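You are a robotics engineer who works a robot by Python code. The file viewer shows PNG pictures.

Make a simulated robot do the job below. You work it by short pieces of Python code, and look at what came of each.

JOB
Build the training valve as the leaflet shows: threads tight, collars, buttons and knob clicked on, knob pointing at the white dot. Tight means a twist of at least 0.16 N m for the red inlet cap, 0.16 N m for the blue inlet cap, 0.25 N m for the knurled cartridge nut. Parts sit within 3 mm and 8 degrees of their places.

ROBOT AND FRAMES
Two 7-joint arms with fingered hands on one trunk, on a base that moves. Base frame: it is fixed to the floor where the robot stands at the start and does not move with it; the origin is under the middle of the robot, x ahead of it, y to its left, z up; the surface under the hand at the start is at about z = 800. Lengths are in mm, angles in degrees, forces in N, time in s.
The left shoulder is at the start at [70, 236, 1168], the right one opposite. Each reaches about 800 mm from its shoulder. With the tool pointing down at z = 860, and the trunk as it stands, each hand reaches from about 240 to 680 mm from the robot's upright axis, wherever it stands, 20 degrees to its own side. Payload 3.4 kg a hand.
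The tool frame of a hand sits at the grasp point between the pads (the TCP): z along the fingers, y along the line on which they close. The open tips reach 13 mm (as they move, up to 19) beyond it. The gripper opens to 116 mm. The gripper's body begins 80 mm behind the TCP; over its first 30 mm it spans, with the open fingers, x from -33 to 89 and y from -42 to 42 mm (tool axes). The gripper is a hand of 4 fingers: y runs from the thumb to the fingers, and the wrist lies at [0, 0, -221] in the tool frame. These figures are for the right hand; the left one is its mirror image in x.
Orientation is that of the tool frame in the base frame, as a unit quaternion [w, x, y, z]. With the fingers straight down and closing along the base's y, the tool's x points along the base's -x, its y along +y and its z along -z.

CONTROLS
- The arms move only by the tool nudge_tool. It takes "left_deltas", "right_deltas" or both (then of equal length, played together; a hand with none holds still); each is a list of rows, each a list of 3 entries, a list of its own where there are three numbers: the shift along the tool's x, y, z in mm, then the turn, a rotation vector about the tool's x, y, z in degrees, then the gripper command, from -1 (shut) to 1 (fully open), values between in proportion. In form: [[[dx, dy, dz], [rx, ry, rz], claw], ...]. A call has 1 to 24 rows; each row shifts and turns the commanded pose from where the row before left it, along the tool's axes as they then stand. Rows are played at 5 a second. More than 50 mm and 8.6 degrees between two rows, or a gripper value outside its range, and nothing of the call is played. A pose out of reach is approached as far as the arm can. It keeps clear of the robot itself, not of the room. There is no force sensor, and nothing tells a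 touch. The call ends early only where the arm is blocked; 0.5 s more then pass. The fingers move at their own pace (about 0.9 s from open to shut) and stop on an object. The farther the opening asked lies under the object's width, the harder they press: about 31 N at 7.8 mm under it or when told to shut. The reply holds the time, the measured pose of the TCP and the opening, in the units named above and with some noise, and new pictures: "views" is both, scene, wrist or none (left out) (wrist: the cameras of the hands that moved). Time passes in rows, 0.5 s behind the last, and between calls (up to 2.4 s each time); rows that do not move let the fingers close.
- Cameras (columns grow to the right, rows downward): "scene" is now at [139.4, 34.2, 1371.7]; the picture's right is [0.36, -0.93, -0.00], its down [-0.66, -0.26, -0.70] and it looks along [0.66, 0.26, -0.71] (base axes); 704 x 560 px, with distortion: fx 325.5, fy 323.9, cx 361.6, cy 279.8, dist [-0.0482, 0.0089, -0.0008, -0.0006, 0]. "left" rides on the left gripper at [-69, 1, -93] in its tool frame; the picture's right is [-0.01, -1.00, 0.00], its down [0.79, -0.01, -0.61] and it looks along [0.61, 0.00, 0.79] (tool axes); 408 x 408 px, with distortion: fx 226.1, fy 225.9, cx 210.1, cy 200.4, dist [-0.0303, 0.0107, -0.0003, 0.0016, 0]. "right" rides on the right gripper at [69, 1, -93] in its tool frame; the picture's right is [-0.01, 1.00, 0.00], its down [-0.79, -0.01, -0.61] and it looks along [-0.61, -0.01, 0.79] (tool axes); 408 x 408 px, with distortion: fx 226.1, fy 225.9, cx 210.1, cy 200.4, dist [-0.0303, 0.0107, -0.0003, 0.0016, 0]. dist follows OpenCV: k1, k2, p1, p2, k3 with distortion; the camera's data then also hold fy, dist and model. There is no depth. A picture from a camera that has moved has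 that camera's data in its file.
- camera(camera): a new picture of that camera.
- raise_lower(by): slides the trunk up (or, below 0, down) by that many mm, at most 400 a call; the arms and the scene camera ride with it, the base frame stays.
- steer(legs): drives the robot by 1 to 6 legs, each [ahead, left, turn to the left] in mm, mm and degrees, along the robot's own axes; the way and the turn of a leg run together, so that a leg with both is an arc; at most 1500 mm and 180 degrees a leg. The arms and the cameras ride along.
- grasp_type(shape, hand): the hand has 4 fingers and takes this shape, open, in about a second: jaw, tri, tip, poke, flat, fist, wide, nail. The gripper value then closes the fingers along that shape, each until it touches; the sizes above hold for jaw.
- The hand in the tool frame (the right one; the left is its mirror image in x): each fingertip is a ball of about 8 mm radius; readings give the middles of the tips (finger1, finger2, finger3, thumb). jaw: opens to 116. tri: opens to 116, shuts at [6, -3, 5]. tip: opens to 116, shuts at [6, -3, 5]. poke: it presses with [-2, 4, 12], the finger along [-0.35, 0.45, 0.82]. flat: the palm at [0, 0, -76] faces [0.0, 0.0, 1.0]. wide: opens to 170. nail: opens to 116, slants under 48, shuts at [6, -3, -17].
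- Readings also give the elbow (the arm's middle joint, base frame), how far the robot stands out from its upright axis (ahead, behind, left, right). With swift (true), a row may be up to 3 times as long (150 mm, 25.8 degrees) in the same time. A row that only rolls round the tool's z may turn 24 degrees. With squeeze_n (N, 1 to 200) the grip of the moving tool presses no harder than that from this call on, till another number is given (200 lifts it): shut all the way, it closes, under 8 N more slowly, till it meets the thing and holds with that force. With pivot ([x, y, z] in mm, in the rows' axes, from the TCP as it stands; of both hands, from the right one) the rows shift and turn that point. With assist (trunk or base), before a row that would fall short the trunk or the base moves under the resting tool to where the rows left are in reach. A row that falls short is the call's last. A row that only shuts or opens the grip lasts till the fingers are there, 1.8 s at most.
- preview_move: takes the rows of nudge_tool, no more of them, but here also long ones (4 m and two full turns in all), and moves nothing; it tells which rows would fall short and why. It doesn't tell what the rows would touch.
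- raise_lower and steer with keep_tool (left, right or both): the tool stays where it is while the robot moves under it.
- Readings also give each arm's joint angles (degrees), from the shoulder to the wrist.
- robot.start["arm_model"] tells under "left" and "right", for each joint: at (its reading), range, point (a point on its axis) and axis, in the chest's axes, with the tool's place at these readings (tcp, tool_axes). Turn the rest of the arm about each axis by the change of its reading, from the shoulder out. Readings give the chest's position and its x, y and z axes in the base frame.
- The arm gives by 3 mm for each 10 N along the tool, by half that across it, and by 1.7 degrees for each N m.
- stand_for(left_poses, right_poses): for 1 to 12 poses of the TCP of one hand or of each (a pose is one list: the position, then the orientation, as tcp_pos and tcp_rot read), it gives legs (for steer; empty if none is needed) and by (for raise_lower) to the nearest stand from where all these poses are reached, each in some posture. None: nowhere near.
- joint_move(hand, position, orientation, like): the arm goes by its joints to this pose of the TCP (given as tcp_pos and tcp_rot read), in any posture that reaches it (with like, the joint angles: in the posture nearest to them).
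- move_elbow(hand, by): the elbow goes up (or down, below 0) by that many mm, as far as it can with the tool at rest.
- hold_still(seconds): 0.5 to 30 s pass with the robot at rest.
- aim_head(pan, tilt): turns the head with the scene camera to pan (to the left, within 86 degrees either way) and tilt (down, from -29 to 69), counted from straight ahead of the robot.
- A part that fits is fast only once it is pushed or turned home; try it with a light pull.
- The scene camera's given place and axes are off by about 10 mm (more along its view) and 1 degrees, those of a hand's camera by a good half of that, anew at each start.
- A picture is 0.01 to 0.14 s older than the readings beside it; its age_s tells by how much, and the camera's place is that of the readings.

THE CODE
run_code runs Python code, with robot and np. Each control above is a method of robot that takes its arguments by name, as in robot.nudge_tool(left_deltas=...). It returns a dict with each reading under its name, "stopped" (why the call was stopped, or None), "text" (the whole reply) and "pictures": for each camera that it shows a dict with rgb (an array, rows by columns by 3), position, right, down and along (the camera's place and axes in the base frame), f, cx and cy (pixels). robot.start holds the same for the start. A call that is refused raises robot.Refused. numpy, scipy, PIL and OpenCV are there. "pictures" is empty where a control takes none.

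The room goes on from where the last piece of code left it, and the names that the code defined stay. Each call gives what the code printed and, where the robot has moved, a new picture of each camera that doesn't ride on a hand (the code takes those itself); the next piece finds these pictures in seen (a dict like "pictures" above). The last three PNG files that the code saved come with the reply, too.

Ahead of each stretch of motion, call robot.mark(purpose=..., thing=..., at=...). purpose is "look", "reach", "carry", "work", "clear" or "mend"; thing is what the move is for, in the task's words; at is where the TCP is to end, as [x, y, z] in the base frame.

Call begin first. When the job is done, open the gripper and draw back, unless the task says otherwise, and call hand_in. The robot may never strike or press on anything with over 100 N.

Request:
begin()

```text
The code runs in /workdir/runs/start0.
time_s: 0.0
left_tcp_pos: [387.8, 281.2, 1076.0]
left_tcp_rot: [0.0, -0.001, 1.0, -0.001]
left_gripper_width: 115.9
left_shape: jaw
left_fingertips: [[-18.5, 66.1, 5.1], [19.4, 65.1, 5.3], [19.1, -65.7, 4.6], [-19.5, -66.2, 5.5]]
left_joint angles: [80.7, 67.6, -54.3, 118.9, 100.4, -115.2, 142.6]
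left_elbow: [196.2, 479.9, 1165.1]
right_tcp_pos: [460.0, -117.9, 1065.2]
right_tcp_rot: [-0.001, 0.001, 1.0, 0.0]
right_gripper_width: 115.9
right_shape: jaw
right_fingertips: [[18.3, 66.3, 4.6], [-19.4, 65.6, 4.3], [-18.4, -65.8, 4.9], [19.4, -66.5, 5.6]]
right_joint angles: [84.9, 31.6, -62.5, 98.4, -90.9, 115.2, 155.6]
right_elbow: [315.9, -358.8, 1163.4]
trunk travel left (down, up): [-675.0, 265.0]
robot x, y, heading: [5.1, -2.2, 0.1]
stands out: [506.0, 263.0, 554.0, 430.0]
chest position: [2.7, 0.8, 1167.2]
chest axes: [[1.0, 0.0, -0.0027], [0.0, 1.0, -0.0007], [0.0027, 0.0007, 1.0]]
head pan, tilt: [21.2, 45.0]
at 0 s; pictures: scene
```

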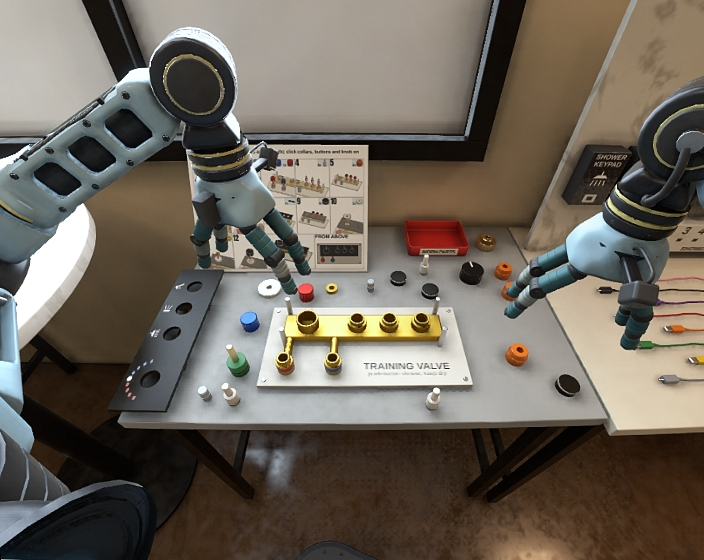

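```python
from PIL import Image
import cv2, json
print(robot.start.keys())
print(robot.start['arm_model'])
P={}
for c in ['scene','left','right']:
    r=robot.camera(camera=c)
    p=r['pictures'][c]
    P[c]=p
    print({k:v for k,v in p.items() if k!='rgb'})
    im=Image.fromarray(p['rgb'])
    s=2
    im.resize((im.width*s,im.height*s),Image.LANCZOS).save(f'{c}.png')
print(r.keys())
```

```text
dict_keys(['stopped', 'text', 'time_s', 'left_tcp_pos', 'left_tcp_rot', 'left_gripper_width', 'left_shape', 'left_fingertips', 'left_joint angles', 'left_elbow', 'right_tcp_pos', 'right_tcp_rot', 'right_gripper_width', 'right_shape', 'right_fingertips', 'right_joint angles', 'right_elbow', 'trunk travel left (down, up)', 'robot x, y, heading', 'stands out', 'chest position', 'chest axes', 'head pan, tilt', 'pictures', 'arm_model'])
{'left': {'at': [80.66, 67.61, -54.3, 118.91, 100.43, -115.15, 142.57], 'range': [[-66.0, 170.0], [-23.0, 147.0], [-147.0, 147.0], [2.0, 144.0], [-164.0, 164.0], [-115.0, 115.0], [-172.0, 172.0]], 'point': [[66.9, 168.4, 0.4], [66.9, 235.3, 0.4], [97.7, 311.2, -4.5], [193.6, 479.3, -3.0], [267.9, 428.5, 43.4], [381.1, 280.3, 131.8], [381.4, 280.3, 76.8]], 'axis': [[0.0, -1.0, -0.0007], [0.1597, -0.0007, 0.9872], [-0.3761, -0.9246, 0.0602], [0.4029, -0.2217, -0.888], [-0.5486, 0.7181, -0.4282], [-0.7934, -0.6086, -0.0042], [-0.0055, 0.0002, 1.0]], 'slides': [False, False, False, False, False, False, False], 'tcp': [382.4, 280.2, -89.6], 'tool_axes': [[-1.0, -0.0011, -0.0055], [-0.0011, 1.0, -0.0003], [0.0055, -0.0002, -1.0]]}, 'right': {'at': [84.92, 31.56, -62.47, 98.42, -90.94, 115.17, 155.58], 'range': [[-66.0, 170.0], [-23.0, 147.0], [-147.0, 147.0], [2.0, 144.0], [-164.0, 164.0], [-115.0, 115.0], [-172.0, 172.0]], 'point': [[66.9, -170.0, 0.2], [66.9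, -236.9, 0.1], [136.5, -279.8, -5.9], [313.4, -358.4, -7.9], [375.8, -290.0, 33.3], [452.6, -120.0, 121.5], [452.9, -120.0, 66.5]], 'axis': [[0.0, -1.0, -0.0007], [-0.0859, 0.0007, -0.9963], [0.8489, -0.5233, -0.0736], [-0.1649, -0.3945, 0.904], [0.3724, 0.8238, 0.4274], [-0.9105, 0.4135, -0.0038], [0.0045, 0.0006, -1.0]], 'slides': [False, False, False, False, False, False, False], 'tcp': [453.6, -119.9, -99.9], 'tool_axes': [[-1.0, 0.0, -0.0045], [0.0, 1.0, 0.0006], [0.0045, 0.0006, -1.0]]}}
{'position': array([ 139.4,   34.2, 1371.7]), 'right': array([ 3.619e-01, -9.322e-01, -3.000e-04]), 'down': array([-0.6615, -0.2565, -0.7048]), 'along': array([ 0.6569,  0.2552, -0.7095]), 'f': 325.5, 'cx': 361.6, 'cy': 279.8, 'fy': 323.9, 'dist': array([-0.0482,  0.0089, -0.0008, -0.0006,  0.    ]), 'model': 'radial', 'age_s': 0.109}
{'position': array([ 455.6,  283.7, 1167.2]), 'right': array([ 0.0099, -0.9999,  0.0011]), 'down': array([-0.7943, -0.0072,  0.6075]), 'along': array([-0.6074, -0.0068, -0.7943]), 'f': 226.1, 'cx': 210.1, 'cy': 200.4, 'fy': 225.9, 'dist': array([-0.0303,  0.0107, -0.0003,  0.0016,  0.    ]), 'model': 'radial', 'age_s': 0.122}
{'position': array([ 390.5, -118.2, 1158.7]), 'right': array([ 0.0078,  1.    , -0.0019]), 'down': array([ 0.7961, -0.005 ,  0.6051]), 'along': array([ 0.6051, -0.0062, -0.7961]), 'f': 226.1, 'cx': 210.1, 'cy': 200.4, 'fy': 225.9, 'dist': array([-0.0303,  0.0107, -0.0003,  0.0016,  0.    ]), 'model': 'radial', 'age_s': 0.112}
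dict_keys(['stopped', 'text', 'taken', 'pictures'])
at 0 s; pictures: scene.png, left.png, right.png
```

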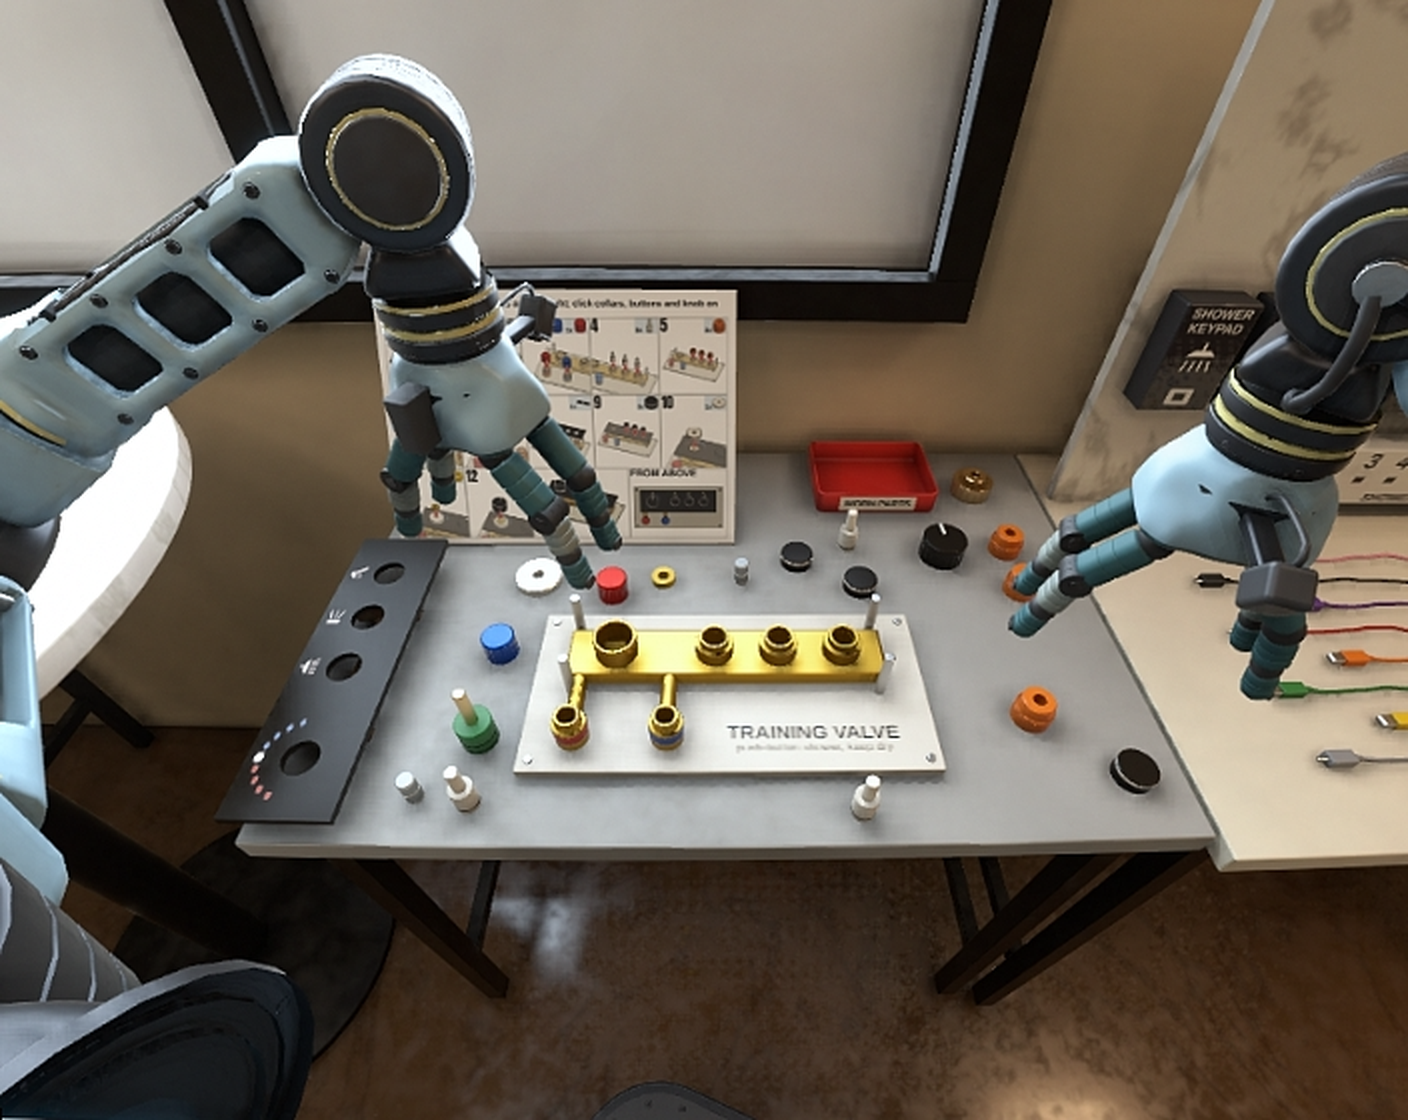

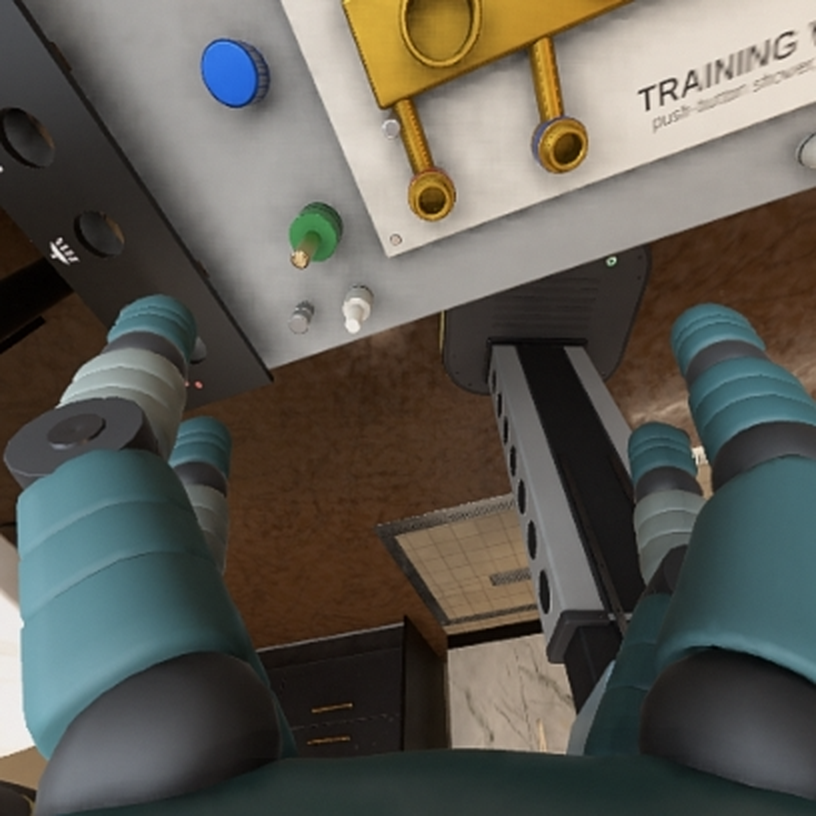

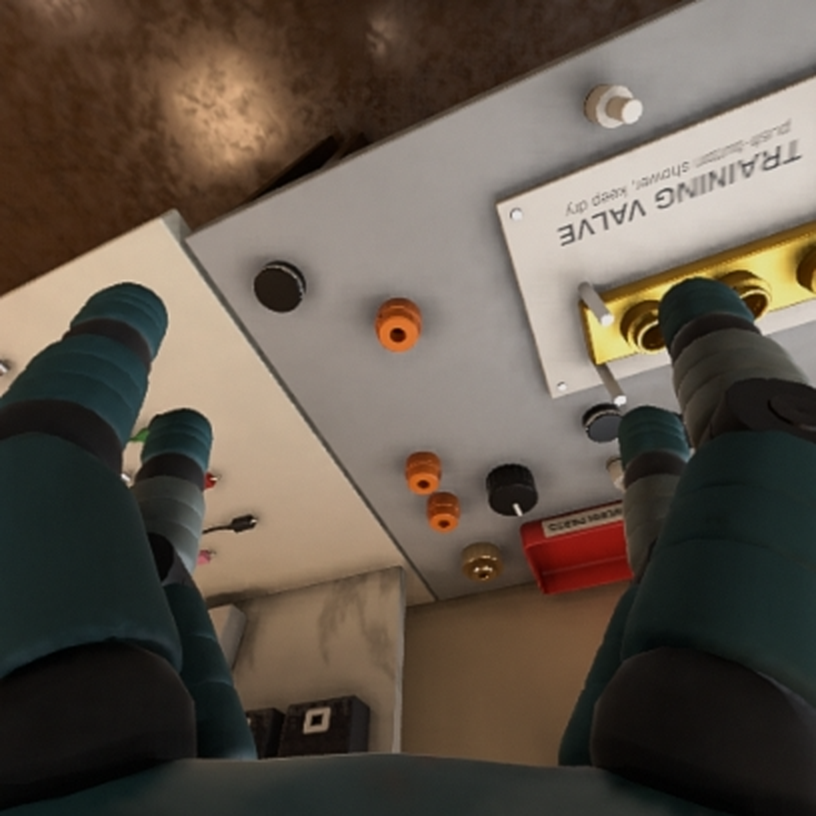

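```python
from scipy.spatial.transform import Rotation as Rot
np.set_printoptions(precision=1,suppress=True,linewidth=160)
def K(p): return np.array([[p['f'],0,p['cx']],[0,p.get('fy',p['f']),p['cy']],[0,0,1.]])
def RC(p):
    M=np.array([p['right'],p['down'],p['along']],float).T
    u,s,vt=np.linalg.svd(M); return u@vt
def ray(p,uv):
    n=cv2.undistortPoints(np.array([[uv]],float),K(p),np.array(p['dist'],float))[0,0]
    d=RC(p)@np.array([n[0],n[1],1.]); return d/np.linalg.norm(d)
def hit(p,uv,z):
    d=ray(p,uv); o=np.array(p['position'],float); return o+d*(z-o[2])/d[2]
def proj(p,X):
    X=np.atleast_2d(np.array(X,float)); Xc=(X-p['position'])@RC(p)
    uv,_=cv2.projectPoints(Xc,np.zeros(3),np.zeros(3),K(p),np.array(p['dist'],float)); return uv[:,0,:]
def tri(obs):
    A=np.zeros((3,3));b=np.zeros(3)
    for p,uv in obs:
        d=ray(p,uv);M=np.eye(3)-np.outer(d,d);A+=M;b+=M@p['position']
    X=np.linalg.solve(A,b)
    return X,[np.round(proj(p,X)[0]-uv,1) for p,uv in obs]
def shot(c,n=4):
    ps=[robot.camera(camera=c)['pictures'][c] for i in range(n)]
    p=dict(ps[-1]); p['rgb']=np.mean([q['rgb'].astype(float) for q in ps],0).round().astype(np.uint8)
    for k in ['position','right','down','along']: p[k]=np.mean([q[k] for q in ps],0)
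    return p
def crop(p,box,s,name,grid=None,pts=None,gamma=1):
    x0,y0,x1,y1=box
    a=p['rgb'] if isinstance(p,dict) else p
    a=a[y0:y1,x0:x1]
    if gamma!=1: a=(255*(a/255.)**gamma).astype(np.uint8)
    a=cv2.resize(a,None,fx=s,fy=s,interpolation=cv2.INTER_CUBIC)
    a=np.ascontiguousarray(a)
    if grid:
        for x in range((x0//grid+1)*grid,x1,grid):
            X=int((x-x0+.5)*s); cv2.line(a,(X,0),(X,8),(255,255,0),1); cv2.putText(a,str(x),(X-12,20),0,.4,(255,255,0),1)
        for y in range((y0//grid+1)*grid,y1,grid):
            Y=int((y-y0+.5)*s); cv2.line(a,(0,Y),(8,Y),(255,255,0),1); cv2.putText(a,str(y),(10,Y+4),0,.4,(255,255,0),1)
    if pts is not None:
        for u,v in pts:
            cv2.circle(a,(int(round((u-x0+.5)*s-.5)),int(round((v-y0+.5)*s-.5))),1,(255,0,255),-1)
    if name: Image.fromarray(a).save(name)
    return a
S0=shot('scene',8); L0=shot('left',8); R0=shot('right',8)
crop(S0,(180,135,380,285),6,'a.png',20)
crop(S0,(100,250,380,430),5,'b.png',20)
crop(S0,(350,200,630,430),5,'c.png',20)
for n,uv in dict(tFL=(119,419),tFR=(607,418),tBR=(508,228),plFL=(257,385),plFR=(472,384),plBR=(452,308),plBL=(274,308),leafBL=(197,271),leafBR=(368,271)).items():
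    print(n,hit(S0,uv,800))
```

```text
tFL [186.4 514.2 800. ]
tFR [ 501.4 -294.2  800. ]
tBR [1030.2  -88.1  800. ]
plFL [335.3 322.  800. ]
plFR [483.8 -56.  800. ]
plBR [658.3  13.9 800. ]
plBL [511.1 393.5 800. ]
leafBL [545.3 646.3 800. ]
leafBR [704.2 236.2 800. ]
at 0 s; pictures: a.png, b.png, c.png
```

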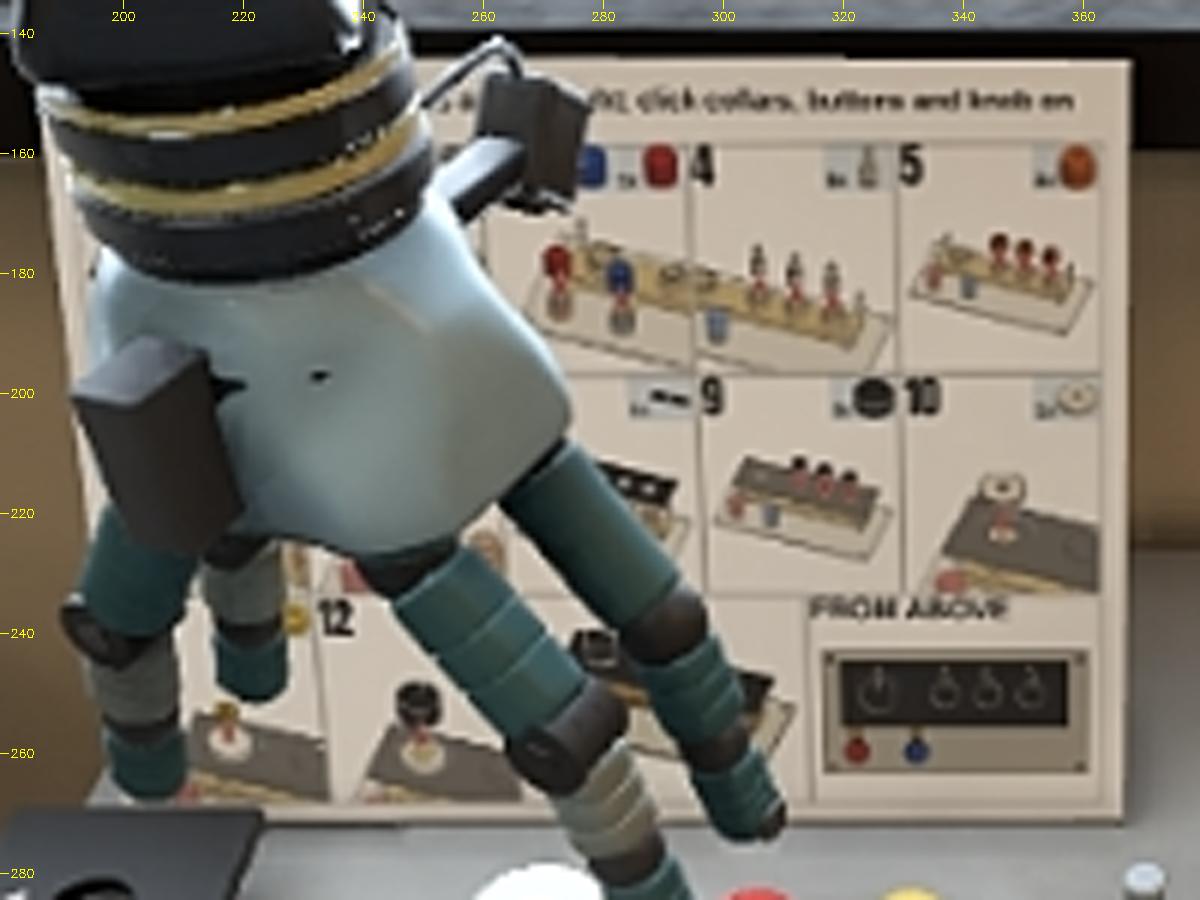

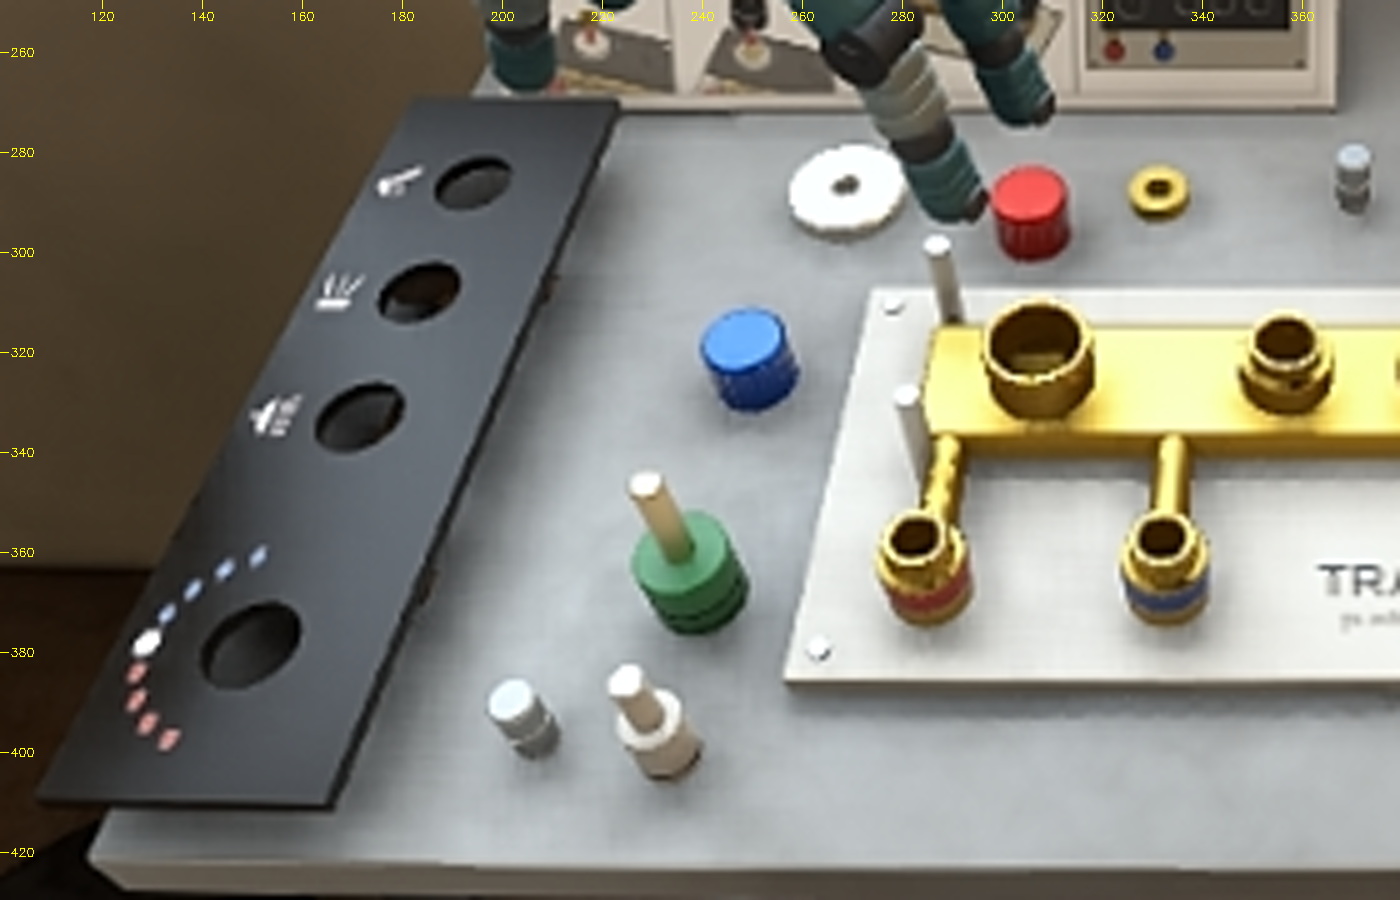

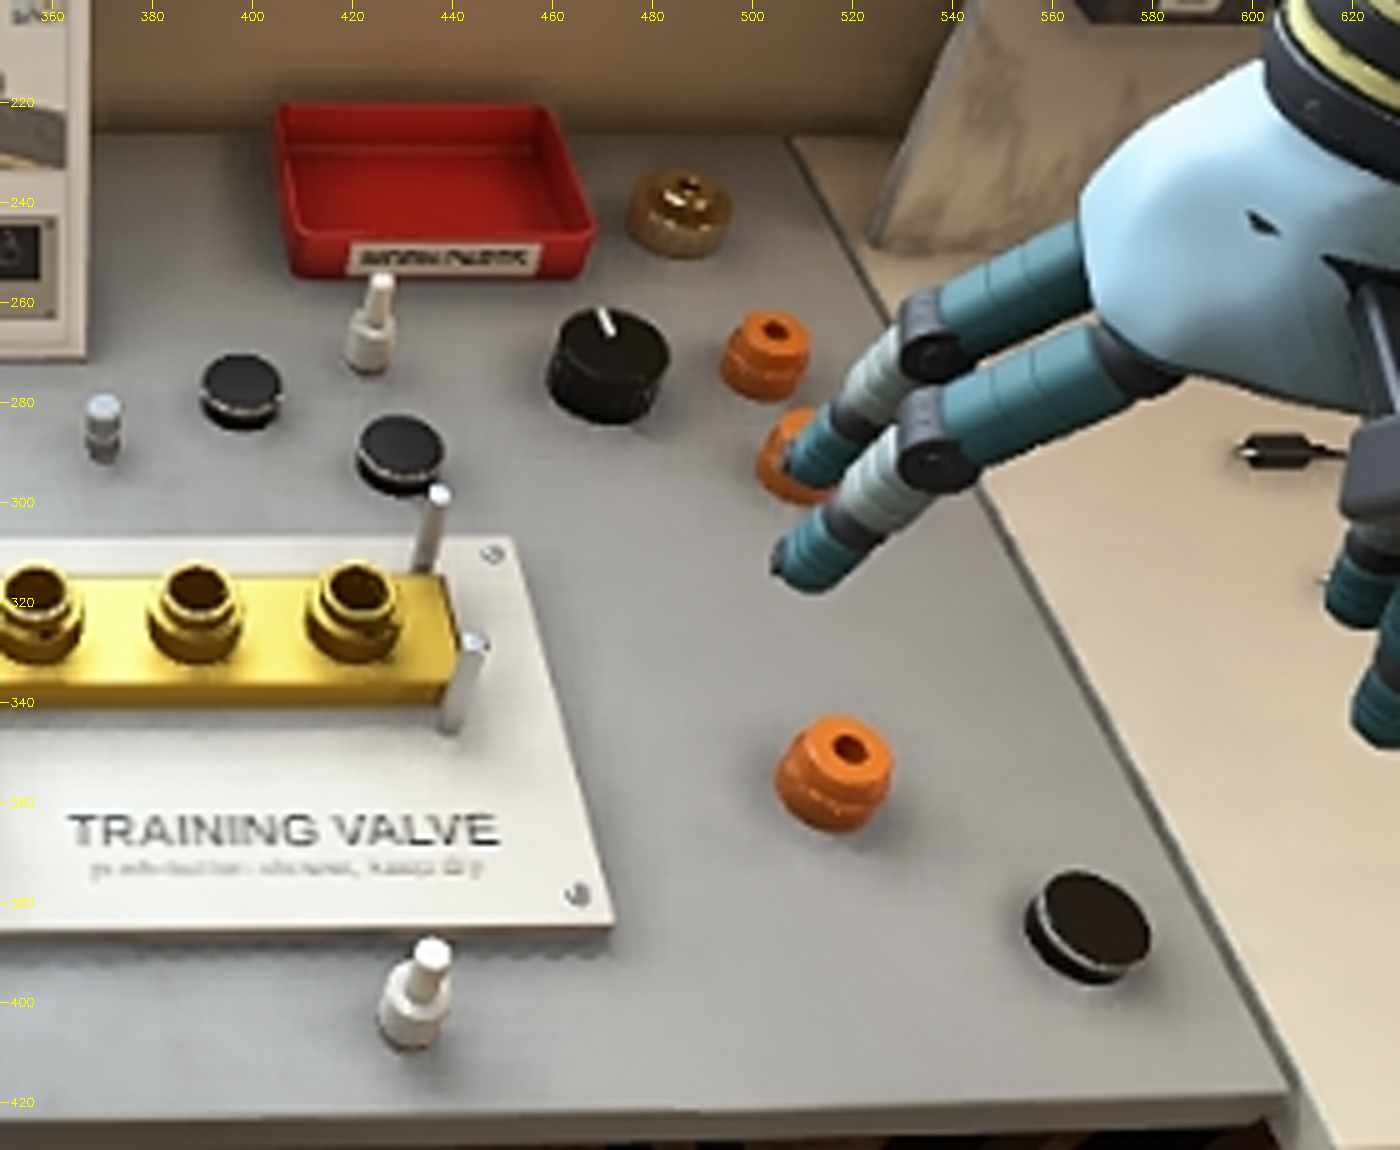

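```python
TH=np.radians(21.35)
U=np.array([np.cos(TH),np.sin(TH),0]);V=np.array([-np.sin(TH),np.cos(TH),0]);Z=np.array([0,0,1.])
RT=np.array([U,V,Z]).T
def toT(X): return np.array(X)@RT
def frT(T): return RT@np.array(T,float)
items=dict(grey1=((207,397.5),800),grey2=((370.5,289.5),800),white1=((233,399.5),800),white2=((431.5,404),800),white3=((423.5,271),800),
green=((240,368.5),800),blue=((250.5,325),800),red=((306,296.5),800),disc=((269,288.5),803),ring=((331.5,288),803),
btn1=((398,280),800),btn2=((429,292.5),800),btn3=((566,388),800),knob=((470,276),800),nut=((485,245),800),col1=((502,273),800),col2=((510,293),800),col3=((515,358),800),
inR=((282.5,356.5),850),inB=((331.5,357),850),big=((307.5,319),855),p1=((356.5,317),855),p2=((389,317),855),p3=((421.5,317),855),
plFL=((107,410),815),plFR=((166,411),815),plBL=((182.5,269),815),plBR=((224,269.5),815),
floorDisc=((130,490),0),baseFront=((335,541),250),wt=((97,235),750),wt2=((97,235),1050))
for n,(uv,z) in items.items(): print(n,toT(hit(S0,uv,z)))
print(toT(hit(L0,(270,123),250)),toT(hit(L0,(222,160),250)))
# triangulate table height
print(tri([(S0,(119,419)),(L0,(135.5,184))]))
print(tri([(S0,(257,385.5)),(L0,(194,128))]))
print(tri([(S0,(263.5,379.5)),(L0,(197.5,119.5))]))
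print(tri([(S0,(229,347)),(L0,(149.5,129))]))
print(tri([(S0,(282.5,356.5)),(L0,(215,100))]))
print(tri([(S0,(331.5,357)),(L0,(283,73))]))
print(tri([(S0,(472,384.5)),(R0,(247.5,101))]))
print(tri([(S0,(519.5,349)),(R0,(198.7,167))]))
print(tri([(S0,(437.5,298.5)),(R0,(310,199.5))]))
print(tri([(S0,(444.5,328)),(R0,(303,159.5))]))
print(tri([(S0,(436,390.5)),(R0,(315,55))]))
```

```text
grey1 [403.7 265.2 800. ]
grey2 [677.1 -41.4 800. ]
white1 [400.4 215.8 800. ]
white2 [ 392.1 -145.6  800. ]
white3 [ 741.5 -177.9  800. ]
green [464.2 219.  800. ]
blue [570.7 223.1 800. ]
red [654.7 111.2 800. ]
disc [678.  202.9 803. ]
ring [679.5  52.3 803. ]
btn1 [ 709.2 -110.2  800. ]
btn2 [ 666.7 -180.9  800. ]
btn3 [ 418.7 -406.4  800. ]
knob [ 722.9 -293.2  800. ]
nut [ 846.8 -365.3  800. ]
col1 [ 733.6 -378.5  800. ]
col2 [ 664.1 -376.6  800. ]
col3 [ 485.5 -329.4  800. ]
inR [461.2 125.8 850. ]
inB [460.3  35.6 850. ]
big [544.7  88.6 855. ]
p1 [549.7  -9.5 855. ]
p2 [549.4 -74.8 855. ]
p3 [ 549.1 -140.3  855. ]
plFL [370.5 429.7 815. ]
plFR [370.9 322.5 815. ]
plBL [734.9 432.6 815. ]
plBR [732.6 325.2 815. ]
floorDisc [404.2 837.1   0. ]
baseFront [241.2  53.8 250. ]
wt [966.1 833.1 750. ]
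wt2 [ 568.6  422.  1050. ]
[155.3 -21.3 250. ] [ 66.4 215.2 250. ]
(array([198.9, 451.6, 822.6]), [array([25.3,  2.1]), array([-14.9,  12.9])])
(array([329.5, 309.7, 818.1]), [array([ 1.6, -0.1]), array([-1.5,  1. ])])
(array([343.4, 303.9, 820.5]), [array([ 1.7, -0.1]), array([-1.6,  1.2])])
(array([350.8, 363.3, 883.5]), [array([2.2, 0.3]), array([-2.4,  1.6])])
(array([381. , 278.6, 858.9]), [array([ 1.5, -0.2]), array([-1.7,  1.3])])
(array([413. , 196.6, 858.3]), [array([ 1.1, -0.5]), array([-1.6,  1.3])])
(array([479.8, -59.7, 798.7]), [array([1.5, 2.3]), array([2.3, 2.3])])
(array([ 585.9, -137.3,  809.9]), [array([1.2, 1.9]), array([1.7, 1.8])])
(array([622.8,  49.2, 854. ]), [array([-0. ,  0.6]), array([0.2, 0.7])])
(array([547.8,  19.3, 856.3]), [array([0.3, 1.4]), array([0.8, 1.6])])
(array([416.2,   5.2, 851. ]), [array([1.1, 2.1]), array([2. , 2.6])])
at 0 s; pictures: none, as the robot has not moved
```

```python
crop(S0,(0,130,260,560),3,'a.png',20,gamma=0.5)
crop(L0,(0,0,408,408),3,'b.png',20,gamma=0.7)
for z in [700,750,800,900,1000,1050]:
    print(z,[toT(hit(S0,uv,z))[:2] for uv in [(82,205),(93,228),(88,255),(60,290),(20,320),(5,157)]])
```

```text
700 [array([1228.8, 1080.1]), array([1074.1,  941.3]), array([925.3, 869.2]), array([768.7, 860.3]), array([657.3, 900. ]), array([1692.8, 1782.7])]
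750 [array([1147.9,  998.3]), array([1004.7,  869.8]), array([867. , 803.1]), array([722. , 794.8]), array([619. , 831.6]), array([1577.3, 1648.6])]
800 [array([1067.1,  916.5]), array([935.3, 798.3]), array([808.7, 737. ]), array([675.4, 729.4]), array([580.6, 763.2]), array([1461.9, 1514.5])]
900 [array([905.3, 752.9]), array([796.6, 655.4]), array([692.1, 604.8]), array([582.2, 598.5]), array([504. , 626.4]), array([1231.1, 1246.3])]
1000 [array([743.5, 589.3]), array([657.9, 512.4]), array([575.6, 472.5]), array([488.9, 467.6]), array([427.3, 489.6]), array([1000.3,  978.1])]
1050 [array([662.7, 507.5]), array([588.5, 441. ]), array([517.3, 406.4]), array([442.3, 402.2]), array([388.9, 421.2]), array([884.9, 844. ])]
at 0 s; pictures: a.png, b.png
```

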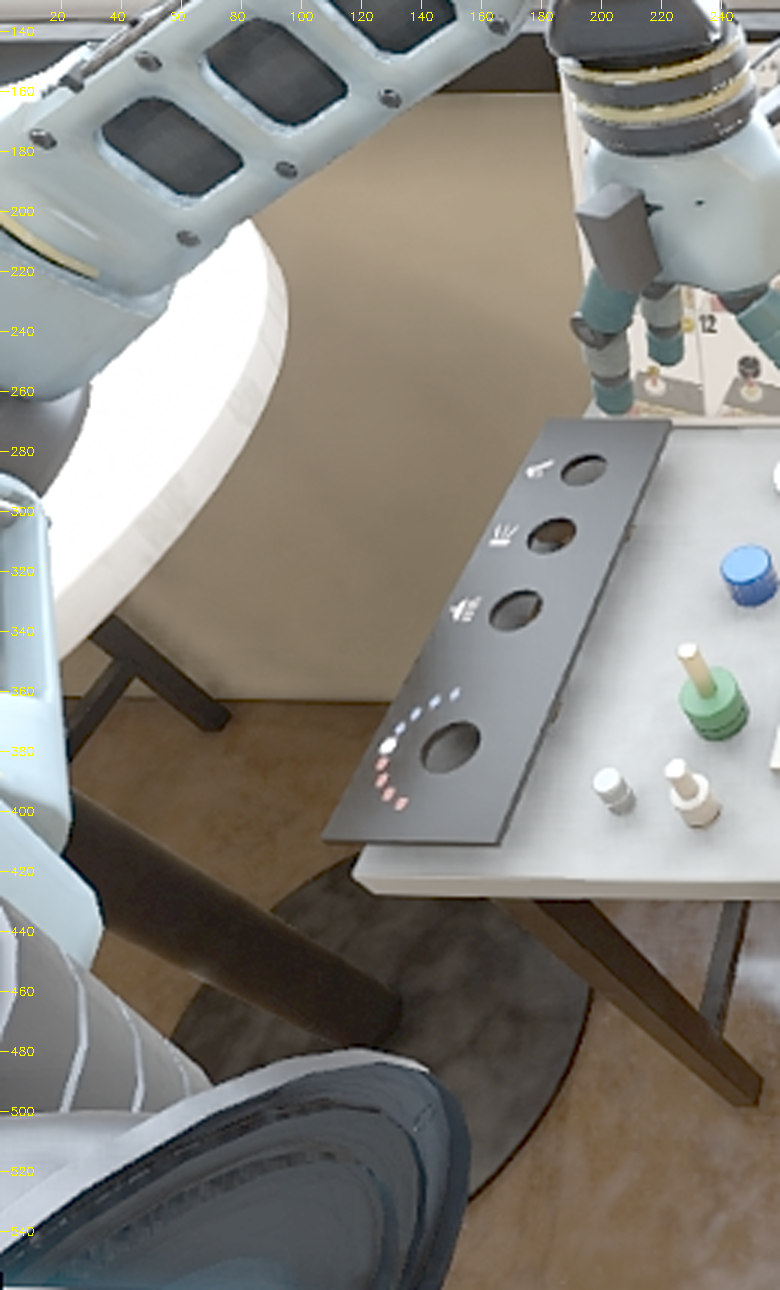

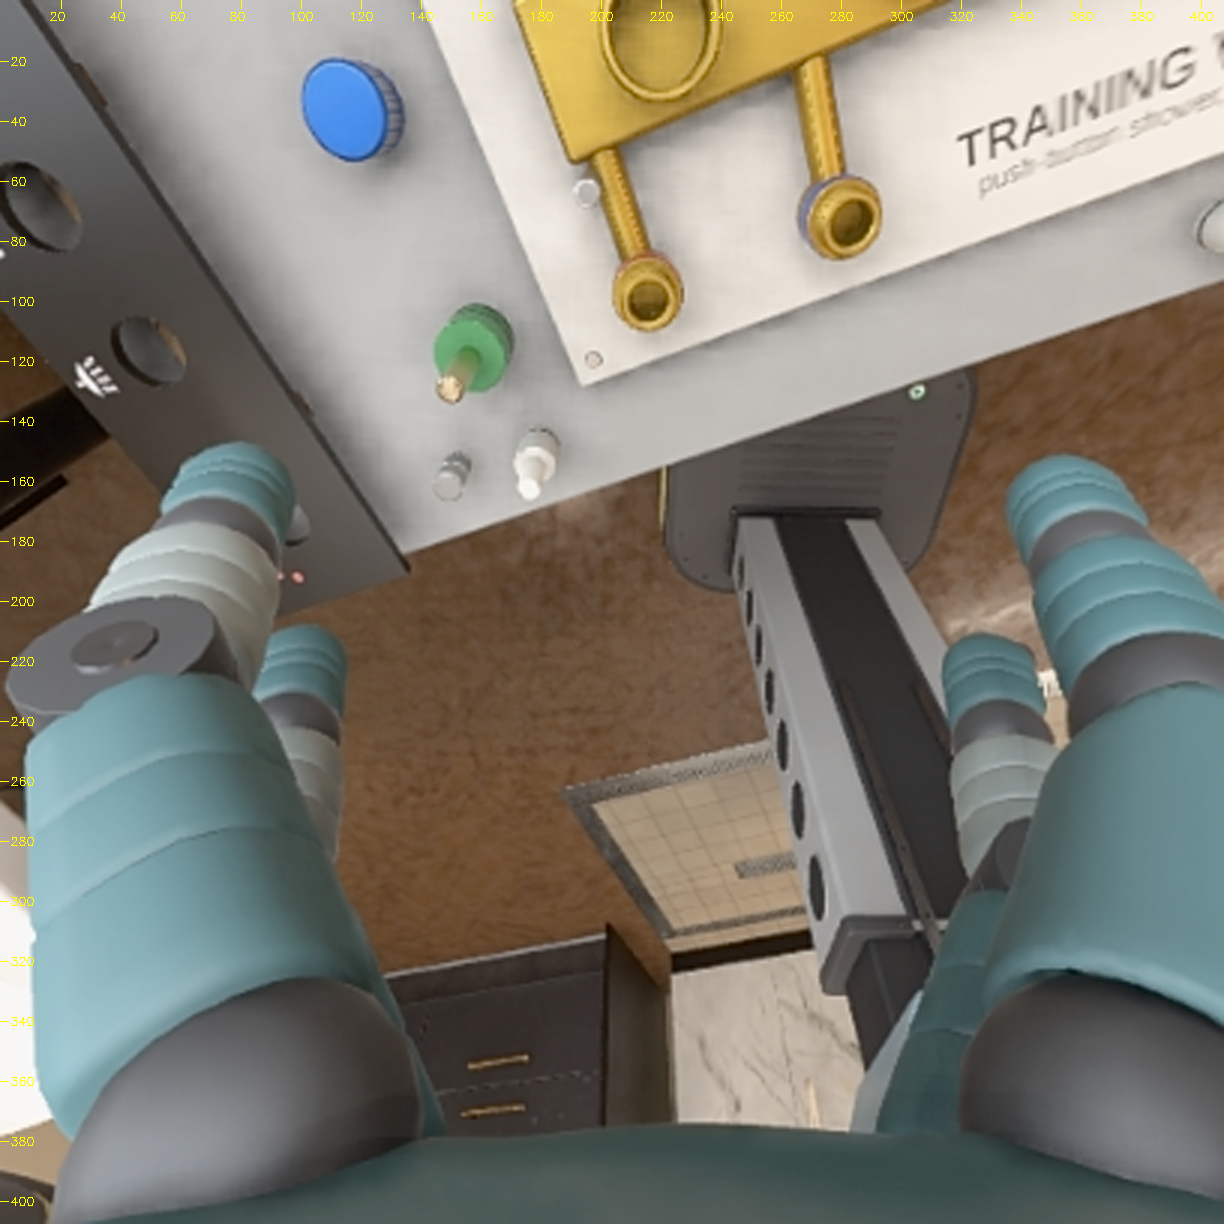

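```python
for n,(uv,z) in dict(legL=((249,497),0),legR=((472,497),0),legR2=((492,500),0),pole=((122,478),20),baseF=((335,541),200),baseFl=((298,559),200),baseFr=((378,559),200)).items(): print(n,toT(hit(S0,uv,z)))
for z in [150,200,250]: print(z,[hit(L0,uv,z) for uv in [(221,160),(222,180),(245,196),(305,190),(325,135),(322,122)]])
AM=robot.start['arm_model']
def fk(h,q,full=False):
    m=AM[h];R=np.eye(3);t=np.zeros(3);pts=[]
    for i in range(7):
        a=np.array(m['axis'][i]);a=a/np.linalg.norm(a);p=np.array(m['point'][i])
        pts.append(R@p+t)
        Ri=Rot.from_rotvec(a*np.radians(q[i]-m['at'][i])).as_matrix()
        t=t+R@(p-Ri@p);R=R@Ri
    X=R@np.array(m['tcp'])+t; Rt=R@np.array(m['tool_axes']).T
    return (X,Rt,np.array(pts)) if full else (X,Rt)
print(fk('left',np.zeros(7),True)); print(fk('right',np.zeros(7),True))
def Rdown(yaw):
    # yaw 0: tool y along table v, tool x along -u ; yaw + = anticlockwise from above
    return Rot.from_euler('z',np.degrees(TH)+yaw,degrees=True).as_matrix()@np.diag([-1.,1,-1])
def quat(R):
    q=Rot.from_matrix(R).as_quat(); return [q[3],q[0],q[1],q[2]]
def Rq(q): return Rot.from_quat([q[1],q[2],q[3],q[0]]).as_matrix()
def pose(T,yaw): return [float(x) for x in list(frT(T))+quat(Rdown(yaw))]
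r=robot.stand_for(left_poses=[pose([404,265,820],180),pose([461,126,870],180),pose([571,223,820],180),pose([655,111,820],180),pose([400,216,830],180)],right_poses=[pose([677,-41,820],90),pose([392,-146,830],90),pose([741,-178,830],90),pose([734,-378,820],90),pose([545,89,880],90)])
print(r['text'])
```

```text
legL [390.8 388.3   0. ]
legR [ 388.4 -419.4    0. ]
legR2 [ 377.4 -490.     0. ]
pole [438.8 873.9  20. ]
baseF [245.6  57.  200. ]
baseFl [204.1 158.  200. ]
baseFr [204.2 -64.8 200. ]
150 [array([-68. , 223.2, 150. ]), array([-185.5,  213.2,  150. ]), array([-289.6,   80.5,  150. ]), array([-245.6, -245.4,  150. ]), array([  67.1, -257. ,  150. ]), array([ 127.3, -224.4,  150. ])]
200 [array([-42.3, 226.1, 200. ]), array([-154. ,  216.7,  200. ]), array([-252.9,   90.4,  200. ]), array([-211.2, -219.4,  200. ]), array([  86.2, -230.5,  200. ]), array([ 143.5, -199.4,  200. ])]
250 [array([-16.5, 229.1, 250. ]), array([-122.5,  220.2,  250. ]), array([-216.3,  100.4,  250. ]), array([-176.7, -193.3,  250. ]), array([ 105.3, -203.9,  250. ]), array([ 159.6, -174.4,  250. ])]
(array([  68.8,  235.7, -797.9]), array([[ 0.,  1.,  0.],
       [ 1., -0.,  0.],
       [ 0.,  0., -1.]]), array([[  66.9,  168.4,    0.4],
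       [  66.9,  235.3,    0.4],
       [  67.1,  235.4,  -81.6],
       [  96.2,  235.5, -272.9],
       [  67.8,  235.6, -370.1],
       [  68.4,  235.7, -576.5],
       [  68.5,  235.7, -631.5]]))
(array([  68.9, -236.3, -798.2]), array([[-0.,  1.,  0.],
       [ 1.,  0.,  0.],
       [ 0.,  0., -1.]]), array([[  66.9, -170. ,    0.2],
       [  66.8, -236.9,    0.1],
       [  67.1, -236.8,  -81.8],
       [  96.2, -236.7, -273.2],
       [  67.8, -236.7, -370.5],
       [  68.3, -236.6, -576.8],
       [  68.5, -236.5, -631.8]]))
legs: [[225.0, 75.0, 0.0], [0.0, 0.0, 30.0]]
by: 100.0
at 0 s; pictures: scene
```

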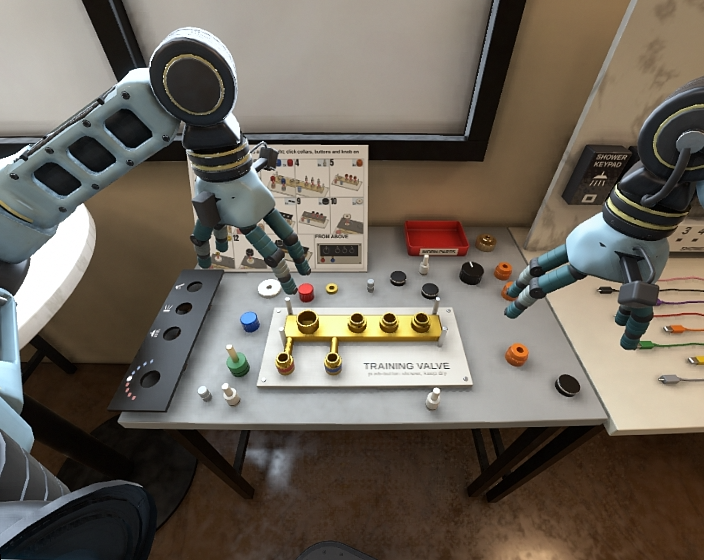

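```python
from scipy.optimize import least_squares
SH={'left':np.array([66.9,235.3,0.4]),'right':np.array([66.9,-236.9,0.1])}
def ik(h,Xc,Rc,q0,ez=None,w=0.02):
    rg=np.array(AM[h]['range'])
    def f(q):
        X,R,p=fk(h,q,True)
        e=[*(X-Xc),*(np.degrees(Rot.from_matrix(R@Rc.T).as_rotvec())*3)]
        if ez is not None: e.append((p[3][2]-ez)*0.1)
        e+=list((q-q0)*w*0.1)
        return np.array(e)
    s=least_squares(f,np.clip(q0,rg[:,0]+.01,rg[:,1]-.01),bounds=(rg[:,0],rg[:,1]),max_nfev=60)
    X,R,p=fk(h,s.x,True)
    return s.x,np.linalg.norm(s.fun[:6]),p[3]
def RdT(yaw): return Rot.from_euler('z',yaw,degrees=True).as_matrix()@np.diag([-1.,1,-1])
stand=np.array([160,-90,1167.])
for h,yaw,q0,lst in [('left',180,np.array([50,40,-50,90,80,-80,-30.]),dict(grey1=(404,265,815),white1=(400,216,820),blue=(571,223,815),red=(655,111,815),disc=(678,203,810),ring=(680,52,810),inR=(461,126,870),inB=(460,36,870),big=(545,89,880),p1=(550,-10,870),plate=(550,376,820),grey2=(677,-41,815))),
  ('right',90,np.array([50,40,-50,90,-80,80,60.]),dict(grey2=(677,-41,815),white2=(392,-146,820),white3=(741,-178,820),col1=(734,-378,815),col3=(485,-329,815),btn3=(419,-406,810),inB=(460,36,870),big=(545,89,880),p1=(550,-10,870),p3=(550,-140,870),nut=(847,-365,815)))]:
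    for n,T in lst.items():
        out=[]
        for ez in [-160,-60]:
            q,e,el=ik(h,np.array(T)-stand,RdT(yaw),q0,ez)
            out.append(f"{np.round(q).astype(int)} e={e:.1f} el={np.round(el+stand).astype(int)}")
        print(h,n,' | '.join(out))
```

```text
left grey1 [ 123  124 -147  141   57  -86  -64] e=2.1 el=[ 121  380 1071] | [ 113  116 -141  140   60  -79  -58] e=0.0 el=[ 140  399 1107]
left white1 [ 115  106 -147  144   61  -77  -45] e=6.4 el=[ 183  413 1120] | [ 115  104 -147  144   61  -77  -44] e=6.1 el=[ 189  414 1123]
left blue [ 15  53 -23 111  55 -99 -59] e=0.0 el=[ 299  357 1007] | [ 55  70 -74 111  73 -78 -50] e=0.0 el=[ 329  394 1107]
left red [ 43  34 -48  90  52 -99 -52] e=0.0 el=[ 404  281 1007] | [ 74  43 -92  90  78 -78 -42] e=0.0 el=[ 437  312 1107]
left disc [ 39  37 -37  82  50 -98 -68] e=0.0 el=[ 390  298 1007] | [ 72  50 -88  82  80 -76 -58] e=0.0 el=[ 415  337 1107]
left ring [ 48  23 -51  79  49 -98 -50] e=0.0 el=[ 434  230 1007] | [ 76  30 -95  79  81 -76 -40] e=0.0 el=[ 470  259 1107]
left inR [  11   55  -27  141   58 -109  -32] e=0.0 el=[ 286  361 1007] | [ 52  72 -70 141  71 -89 -22] e=0.0 el=[ 321  396 1107]
left inB [  38   43  -58  136   59 -109  -13] e=0.0 el=[ 372  315 1007] | [ 72  50 -90 136  72 -89  -3] e=0.0 el=[ 415  337 1107]
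left big [  36   43  -43  122   59 -111  -33] e=0.0 el=[ 368  318 1007] | [ 68  55 -79 122  76 -90 -24] e=0.0 el=[ 395  354 1107]
left p1 [  47   28  -59  113   57 -109  -21] e=0.0 el=[ 422  253 1007] | [ 75  35 -88 113  76 -88 -12] e=0.0 el=[ 459  280 1107]
left plate [  -3   53    8  100   54 -100  -87] e=0.0 el=[ 247  368 1007] | [  0  79 -13 100  76 -79 -78] e=0.0 el=[ 255  412 1107]
left grey2 [  50    8  -53   70   43 -100  -45] e=0.0 el=[ 450  160 1007] | [ 78  15 -96  70  82 -77 -33] e=0.0 el=[ 491  190 1107]
right grey2 [  49  -18  -35   49 -164   99   39] e=0.2 el=[ 435 -226 1018] | [ 78  -6 -98  49 -95  77  56] e=0.0 el=[ 489 -271 1107]
right white2 [  49   32  -87  135 -128  100   99] e=0.0 el=[ 415 -448 1007] | [  78   28 -110  135 -116   80  111] e=0.0 el=[ 474 -432 1107]
right white3 [  52   -6  -25   49 -164   99   23] e=0.3 el=[ 457 -287 1021] | [ 78  10 -93  48 -96  78  40] e=0.0 el=[ 495 -345 1107]
right col1 [  46   21  -25   61 -148  100   10] e=0.0 el=[ 433 -414 1007] | [ 75  38 -89  61 -97  77  24] e=0.0 el=[ 453 -472 1107]
right col3 [   7   56  -29  132 -128   99   50] e=0.0 el=[ 273 -546 1007] | [  56   72  -83  132 -115   79   62] e=0.0 el=[ 323 -577 1107]
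right btn3 [ 115  102 -147  141 -120   74   46] e=2.0 el=[ 197 -597 1127] | [ 114  101 -147  141 -119   74   47] e=0.4 el=[ 203 -598 1130]
right inB [  51   -9  -75   93 -129  110   90] e=0.0 el=[ 439 -256 1007] | [  77   -7  -94   93 -103   88  101] e=0.0 el=[ 488 -267 1107]
right big [  59  -23  -68   62 -133  103   74] e=1.9 el=[ 439 -196 1051] | [  75  -20  -87   60 -106   90   80] e=0.0 el=[ 466 -205 1107]
right p1 [  51   -4  -64   87 -133  110   73] e=0.0 el=[ 446 -284 1007] | [  77    2  -91   87 -103   88   85] e=0.0 el=[ 495 -309 1107]
right p3 [  49   23  -62  109 -123  109   72] e=0.0 el=[ 435 -409 1007] | [  76   29  -89  109 -103   88   81] e=0.0 el=[ 473 -434 1107]
right nut [  74    9  -62   12 -118   71    2] e=34.7 el=[ 494 -345 1105] | [  76    9  -76   11 -105   70    2] e=34.7 el=[ 495 -343 1106]
at 0 s; pictures: none, as the robot has not moved
```

```python
LAST={}
def upd(r,show=True):
    for k,v in r.items():
        if k not in('pictures','text'): LAST[k]=v
    if show:
        for h in ['left','right']:
            if h+'_tcp_pos' in r:
                Rm=RT.T@Rq(r[h+'_tcp_rot'])
                print(h,'T',toT(r[h+'_tcp_pos']),'yaw %.1f'%np.degrees(np.arctan2(-Rm[0,1],Rm[1,1])),'zax',np.round(Rm[:,2],3).tolist(),'w',r[h+'_gripper_width'],'q',r[h+'_joint angles'],'el',toT(r[h+'_elbow']).round())
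        print('t',r.get('time_s'),'stopped',r.get('stopped'),'chest',toT(r['chest position']) if 'chest position' in r else None)
    return r
robot.mark(purpose='reach',thing='training valve parts',at=[float(x) for x in frT([538,191,1126])])
r=upd(robot.raise_lower(by=50))
tgt=frT([150,-90,0])[:2]-np.array([4,-1])
a=np.radians(21.3/2); Rr=np.array([[np.cos(a),np.sin(a)],[-np.sin(a),np.cos(a)]])
leg=Rr@tgt*a/np.sin(a)
print(leg)
r=upd(robot.steer(legs=[[float(leg[0]),float(leg[1]),21.3]]))
print(r['text'])
```

```text
left T [ 464.4  120.3 1125.7] yaw -21.2 zax [-0.003, -0.001, -1.0] w 115.9 q [81.2, 67.6, -54.8, 118.7, 100.6, -115.1, 142.5] el [ 358.  375. 1214.]
right T [ 384.6 -276.7 1115.2] yaw -21.5 zax [-0.002, 0.001, -1.0] w 115.9 q [85.1, 31.6, -62.7, 98.3, -90.8, 115.1, 155.5] el [ 166. -448. 1205.]
t 1.3 stopped None chest [   2.8   -0.6 1217.3]
[161.3 -59.2]
left T [ 534.7  192.5 1126.8] yaw -0.3 zax [0.002, -0.002, -1.0] w 115.9 q [81.3, 67.6, -54.8, 118.8, 100.7, -115.1, 142.5] el [ 346.  393. 1216.]
right T [ 602.9 -208.2 1115.4] yaw -0.3 zax [-0.002, -0.002, -1.0] w 115.9 q [85.2, 31.6, -62.6, 98.3, -90.7, 115.2, 155.6] el [ 460. -446. 1209.]
t 3.6 stopped None chest [ 148.1  -86.4 1216.5]
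time_s: 3.6
left_tcp_pos: [427.9, 373.9, 1126.8]
left_tcp_rot: [0.001, -0.183, 0.983, -0.001]
left_gripper_width: 115.9
left_shape: jaw
left_fingertips: [[-18.5, 66.1, 5.1], [19.4, 65.1, 5.3], [19.1, -65.7, 4.6], [-19.5, -66.2, 5.5]]
left_joint angles: [81.3, 67.6, -54.8, 118.8, 100.7, -115.1, 142.5]
left_elbow: [178.9, 492.4, 1215.7]
right_tcp_pos: [637.3, 25.6, 1115.4]
right_tcp_rot: [-0.001, -0.183, 0.983, -0.001]
right_gripper_width: 115.9
right_shape: jaw
right_fingertips: [[18.3, 66.3, 4.6], [-19.4, 65.6, 4.3], [-18.4, -65.8, 4.9], [19.4, -66.5, 5.6]]
right_joint angles: [85.2, 31.6, -62.6, 98.3, -90.7, 115.2, 155.6]
right_elbow: [590.4, -248.1, 1208.8]
trunk travel left (down, up): [-724.0, 216.0]
robot x, y, heading: [169.6, -28.9, 21.1]
stands out: [506.0, 263.0, 554.0, 430.0]
chest position: [169.4, -26.6, 1216.5]
chest axes: [[0.9332, 0.3594, -0.0021], [-0.3594, 0.9332, -0.0007], [0.0017, 0.0014, 1.0]]
head pan, tilt: [21.2, 45.0]
at 4 s; pictures: scene
```

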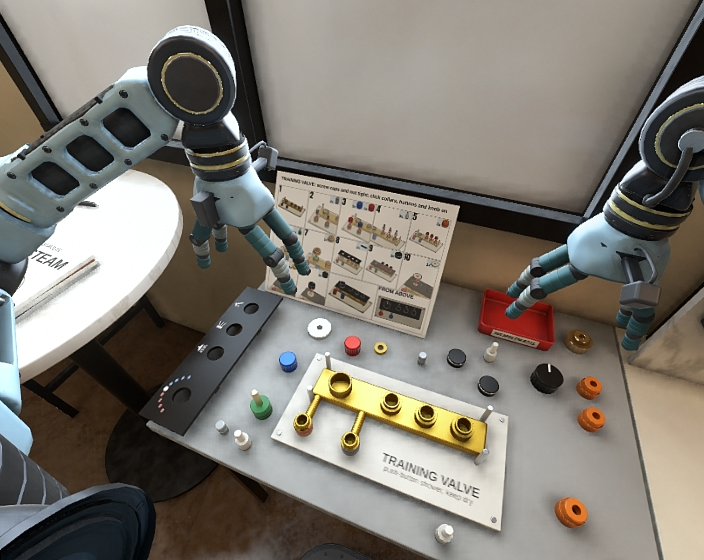

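```python
S1=shot('scene',16); L1=shot('left',6); R1=shot('right',6)
ST1=dict(LAST)
src=np.float32([[277.5,171],[460,205.5],[426,336.5],[262,289]])
dst=np.float32([[0,0],[1500,0],[1500,1100],[0,1100]])
Hm=cv2.getPerspectiveTransform(src,dst)
a=cv2.warpPerspective(S1['rgb'],Hm,(1500,1100),flags=cv2.INTER_LANCZOS4)
b=cv2.addWeighted(a,1.8,cv2.GaussianBlur(a,(0,0),8),-0.8,0)
Image.fromarray(b).save('a.png')
crop(L1,(0,0,408,408),3,'b.png',20);crop(R1,(0,0,408,408),3,'c.png',20)
```

```text
at 4 s; pictures: a.png, b.png, c.png
```

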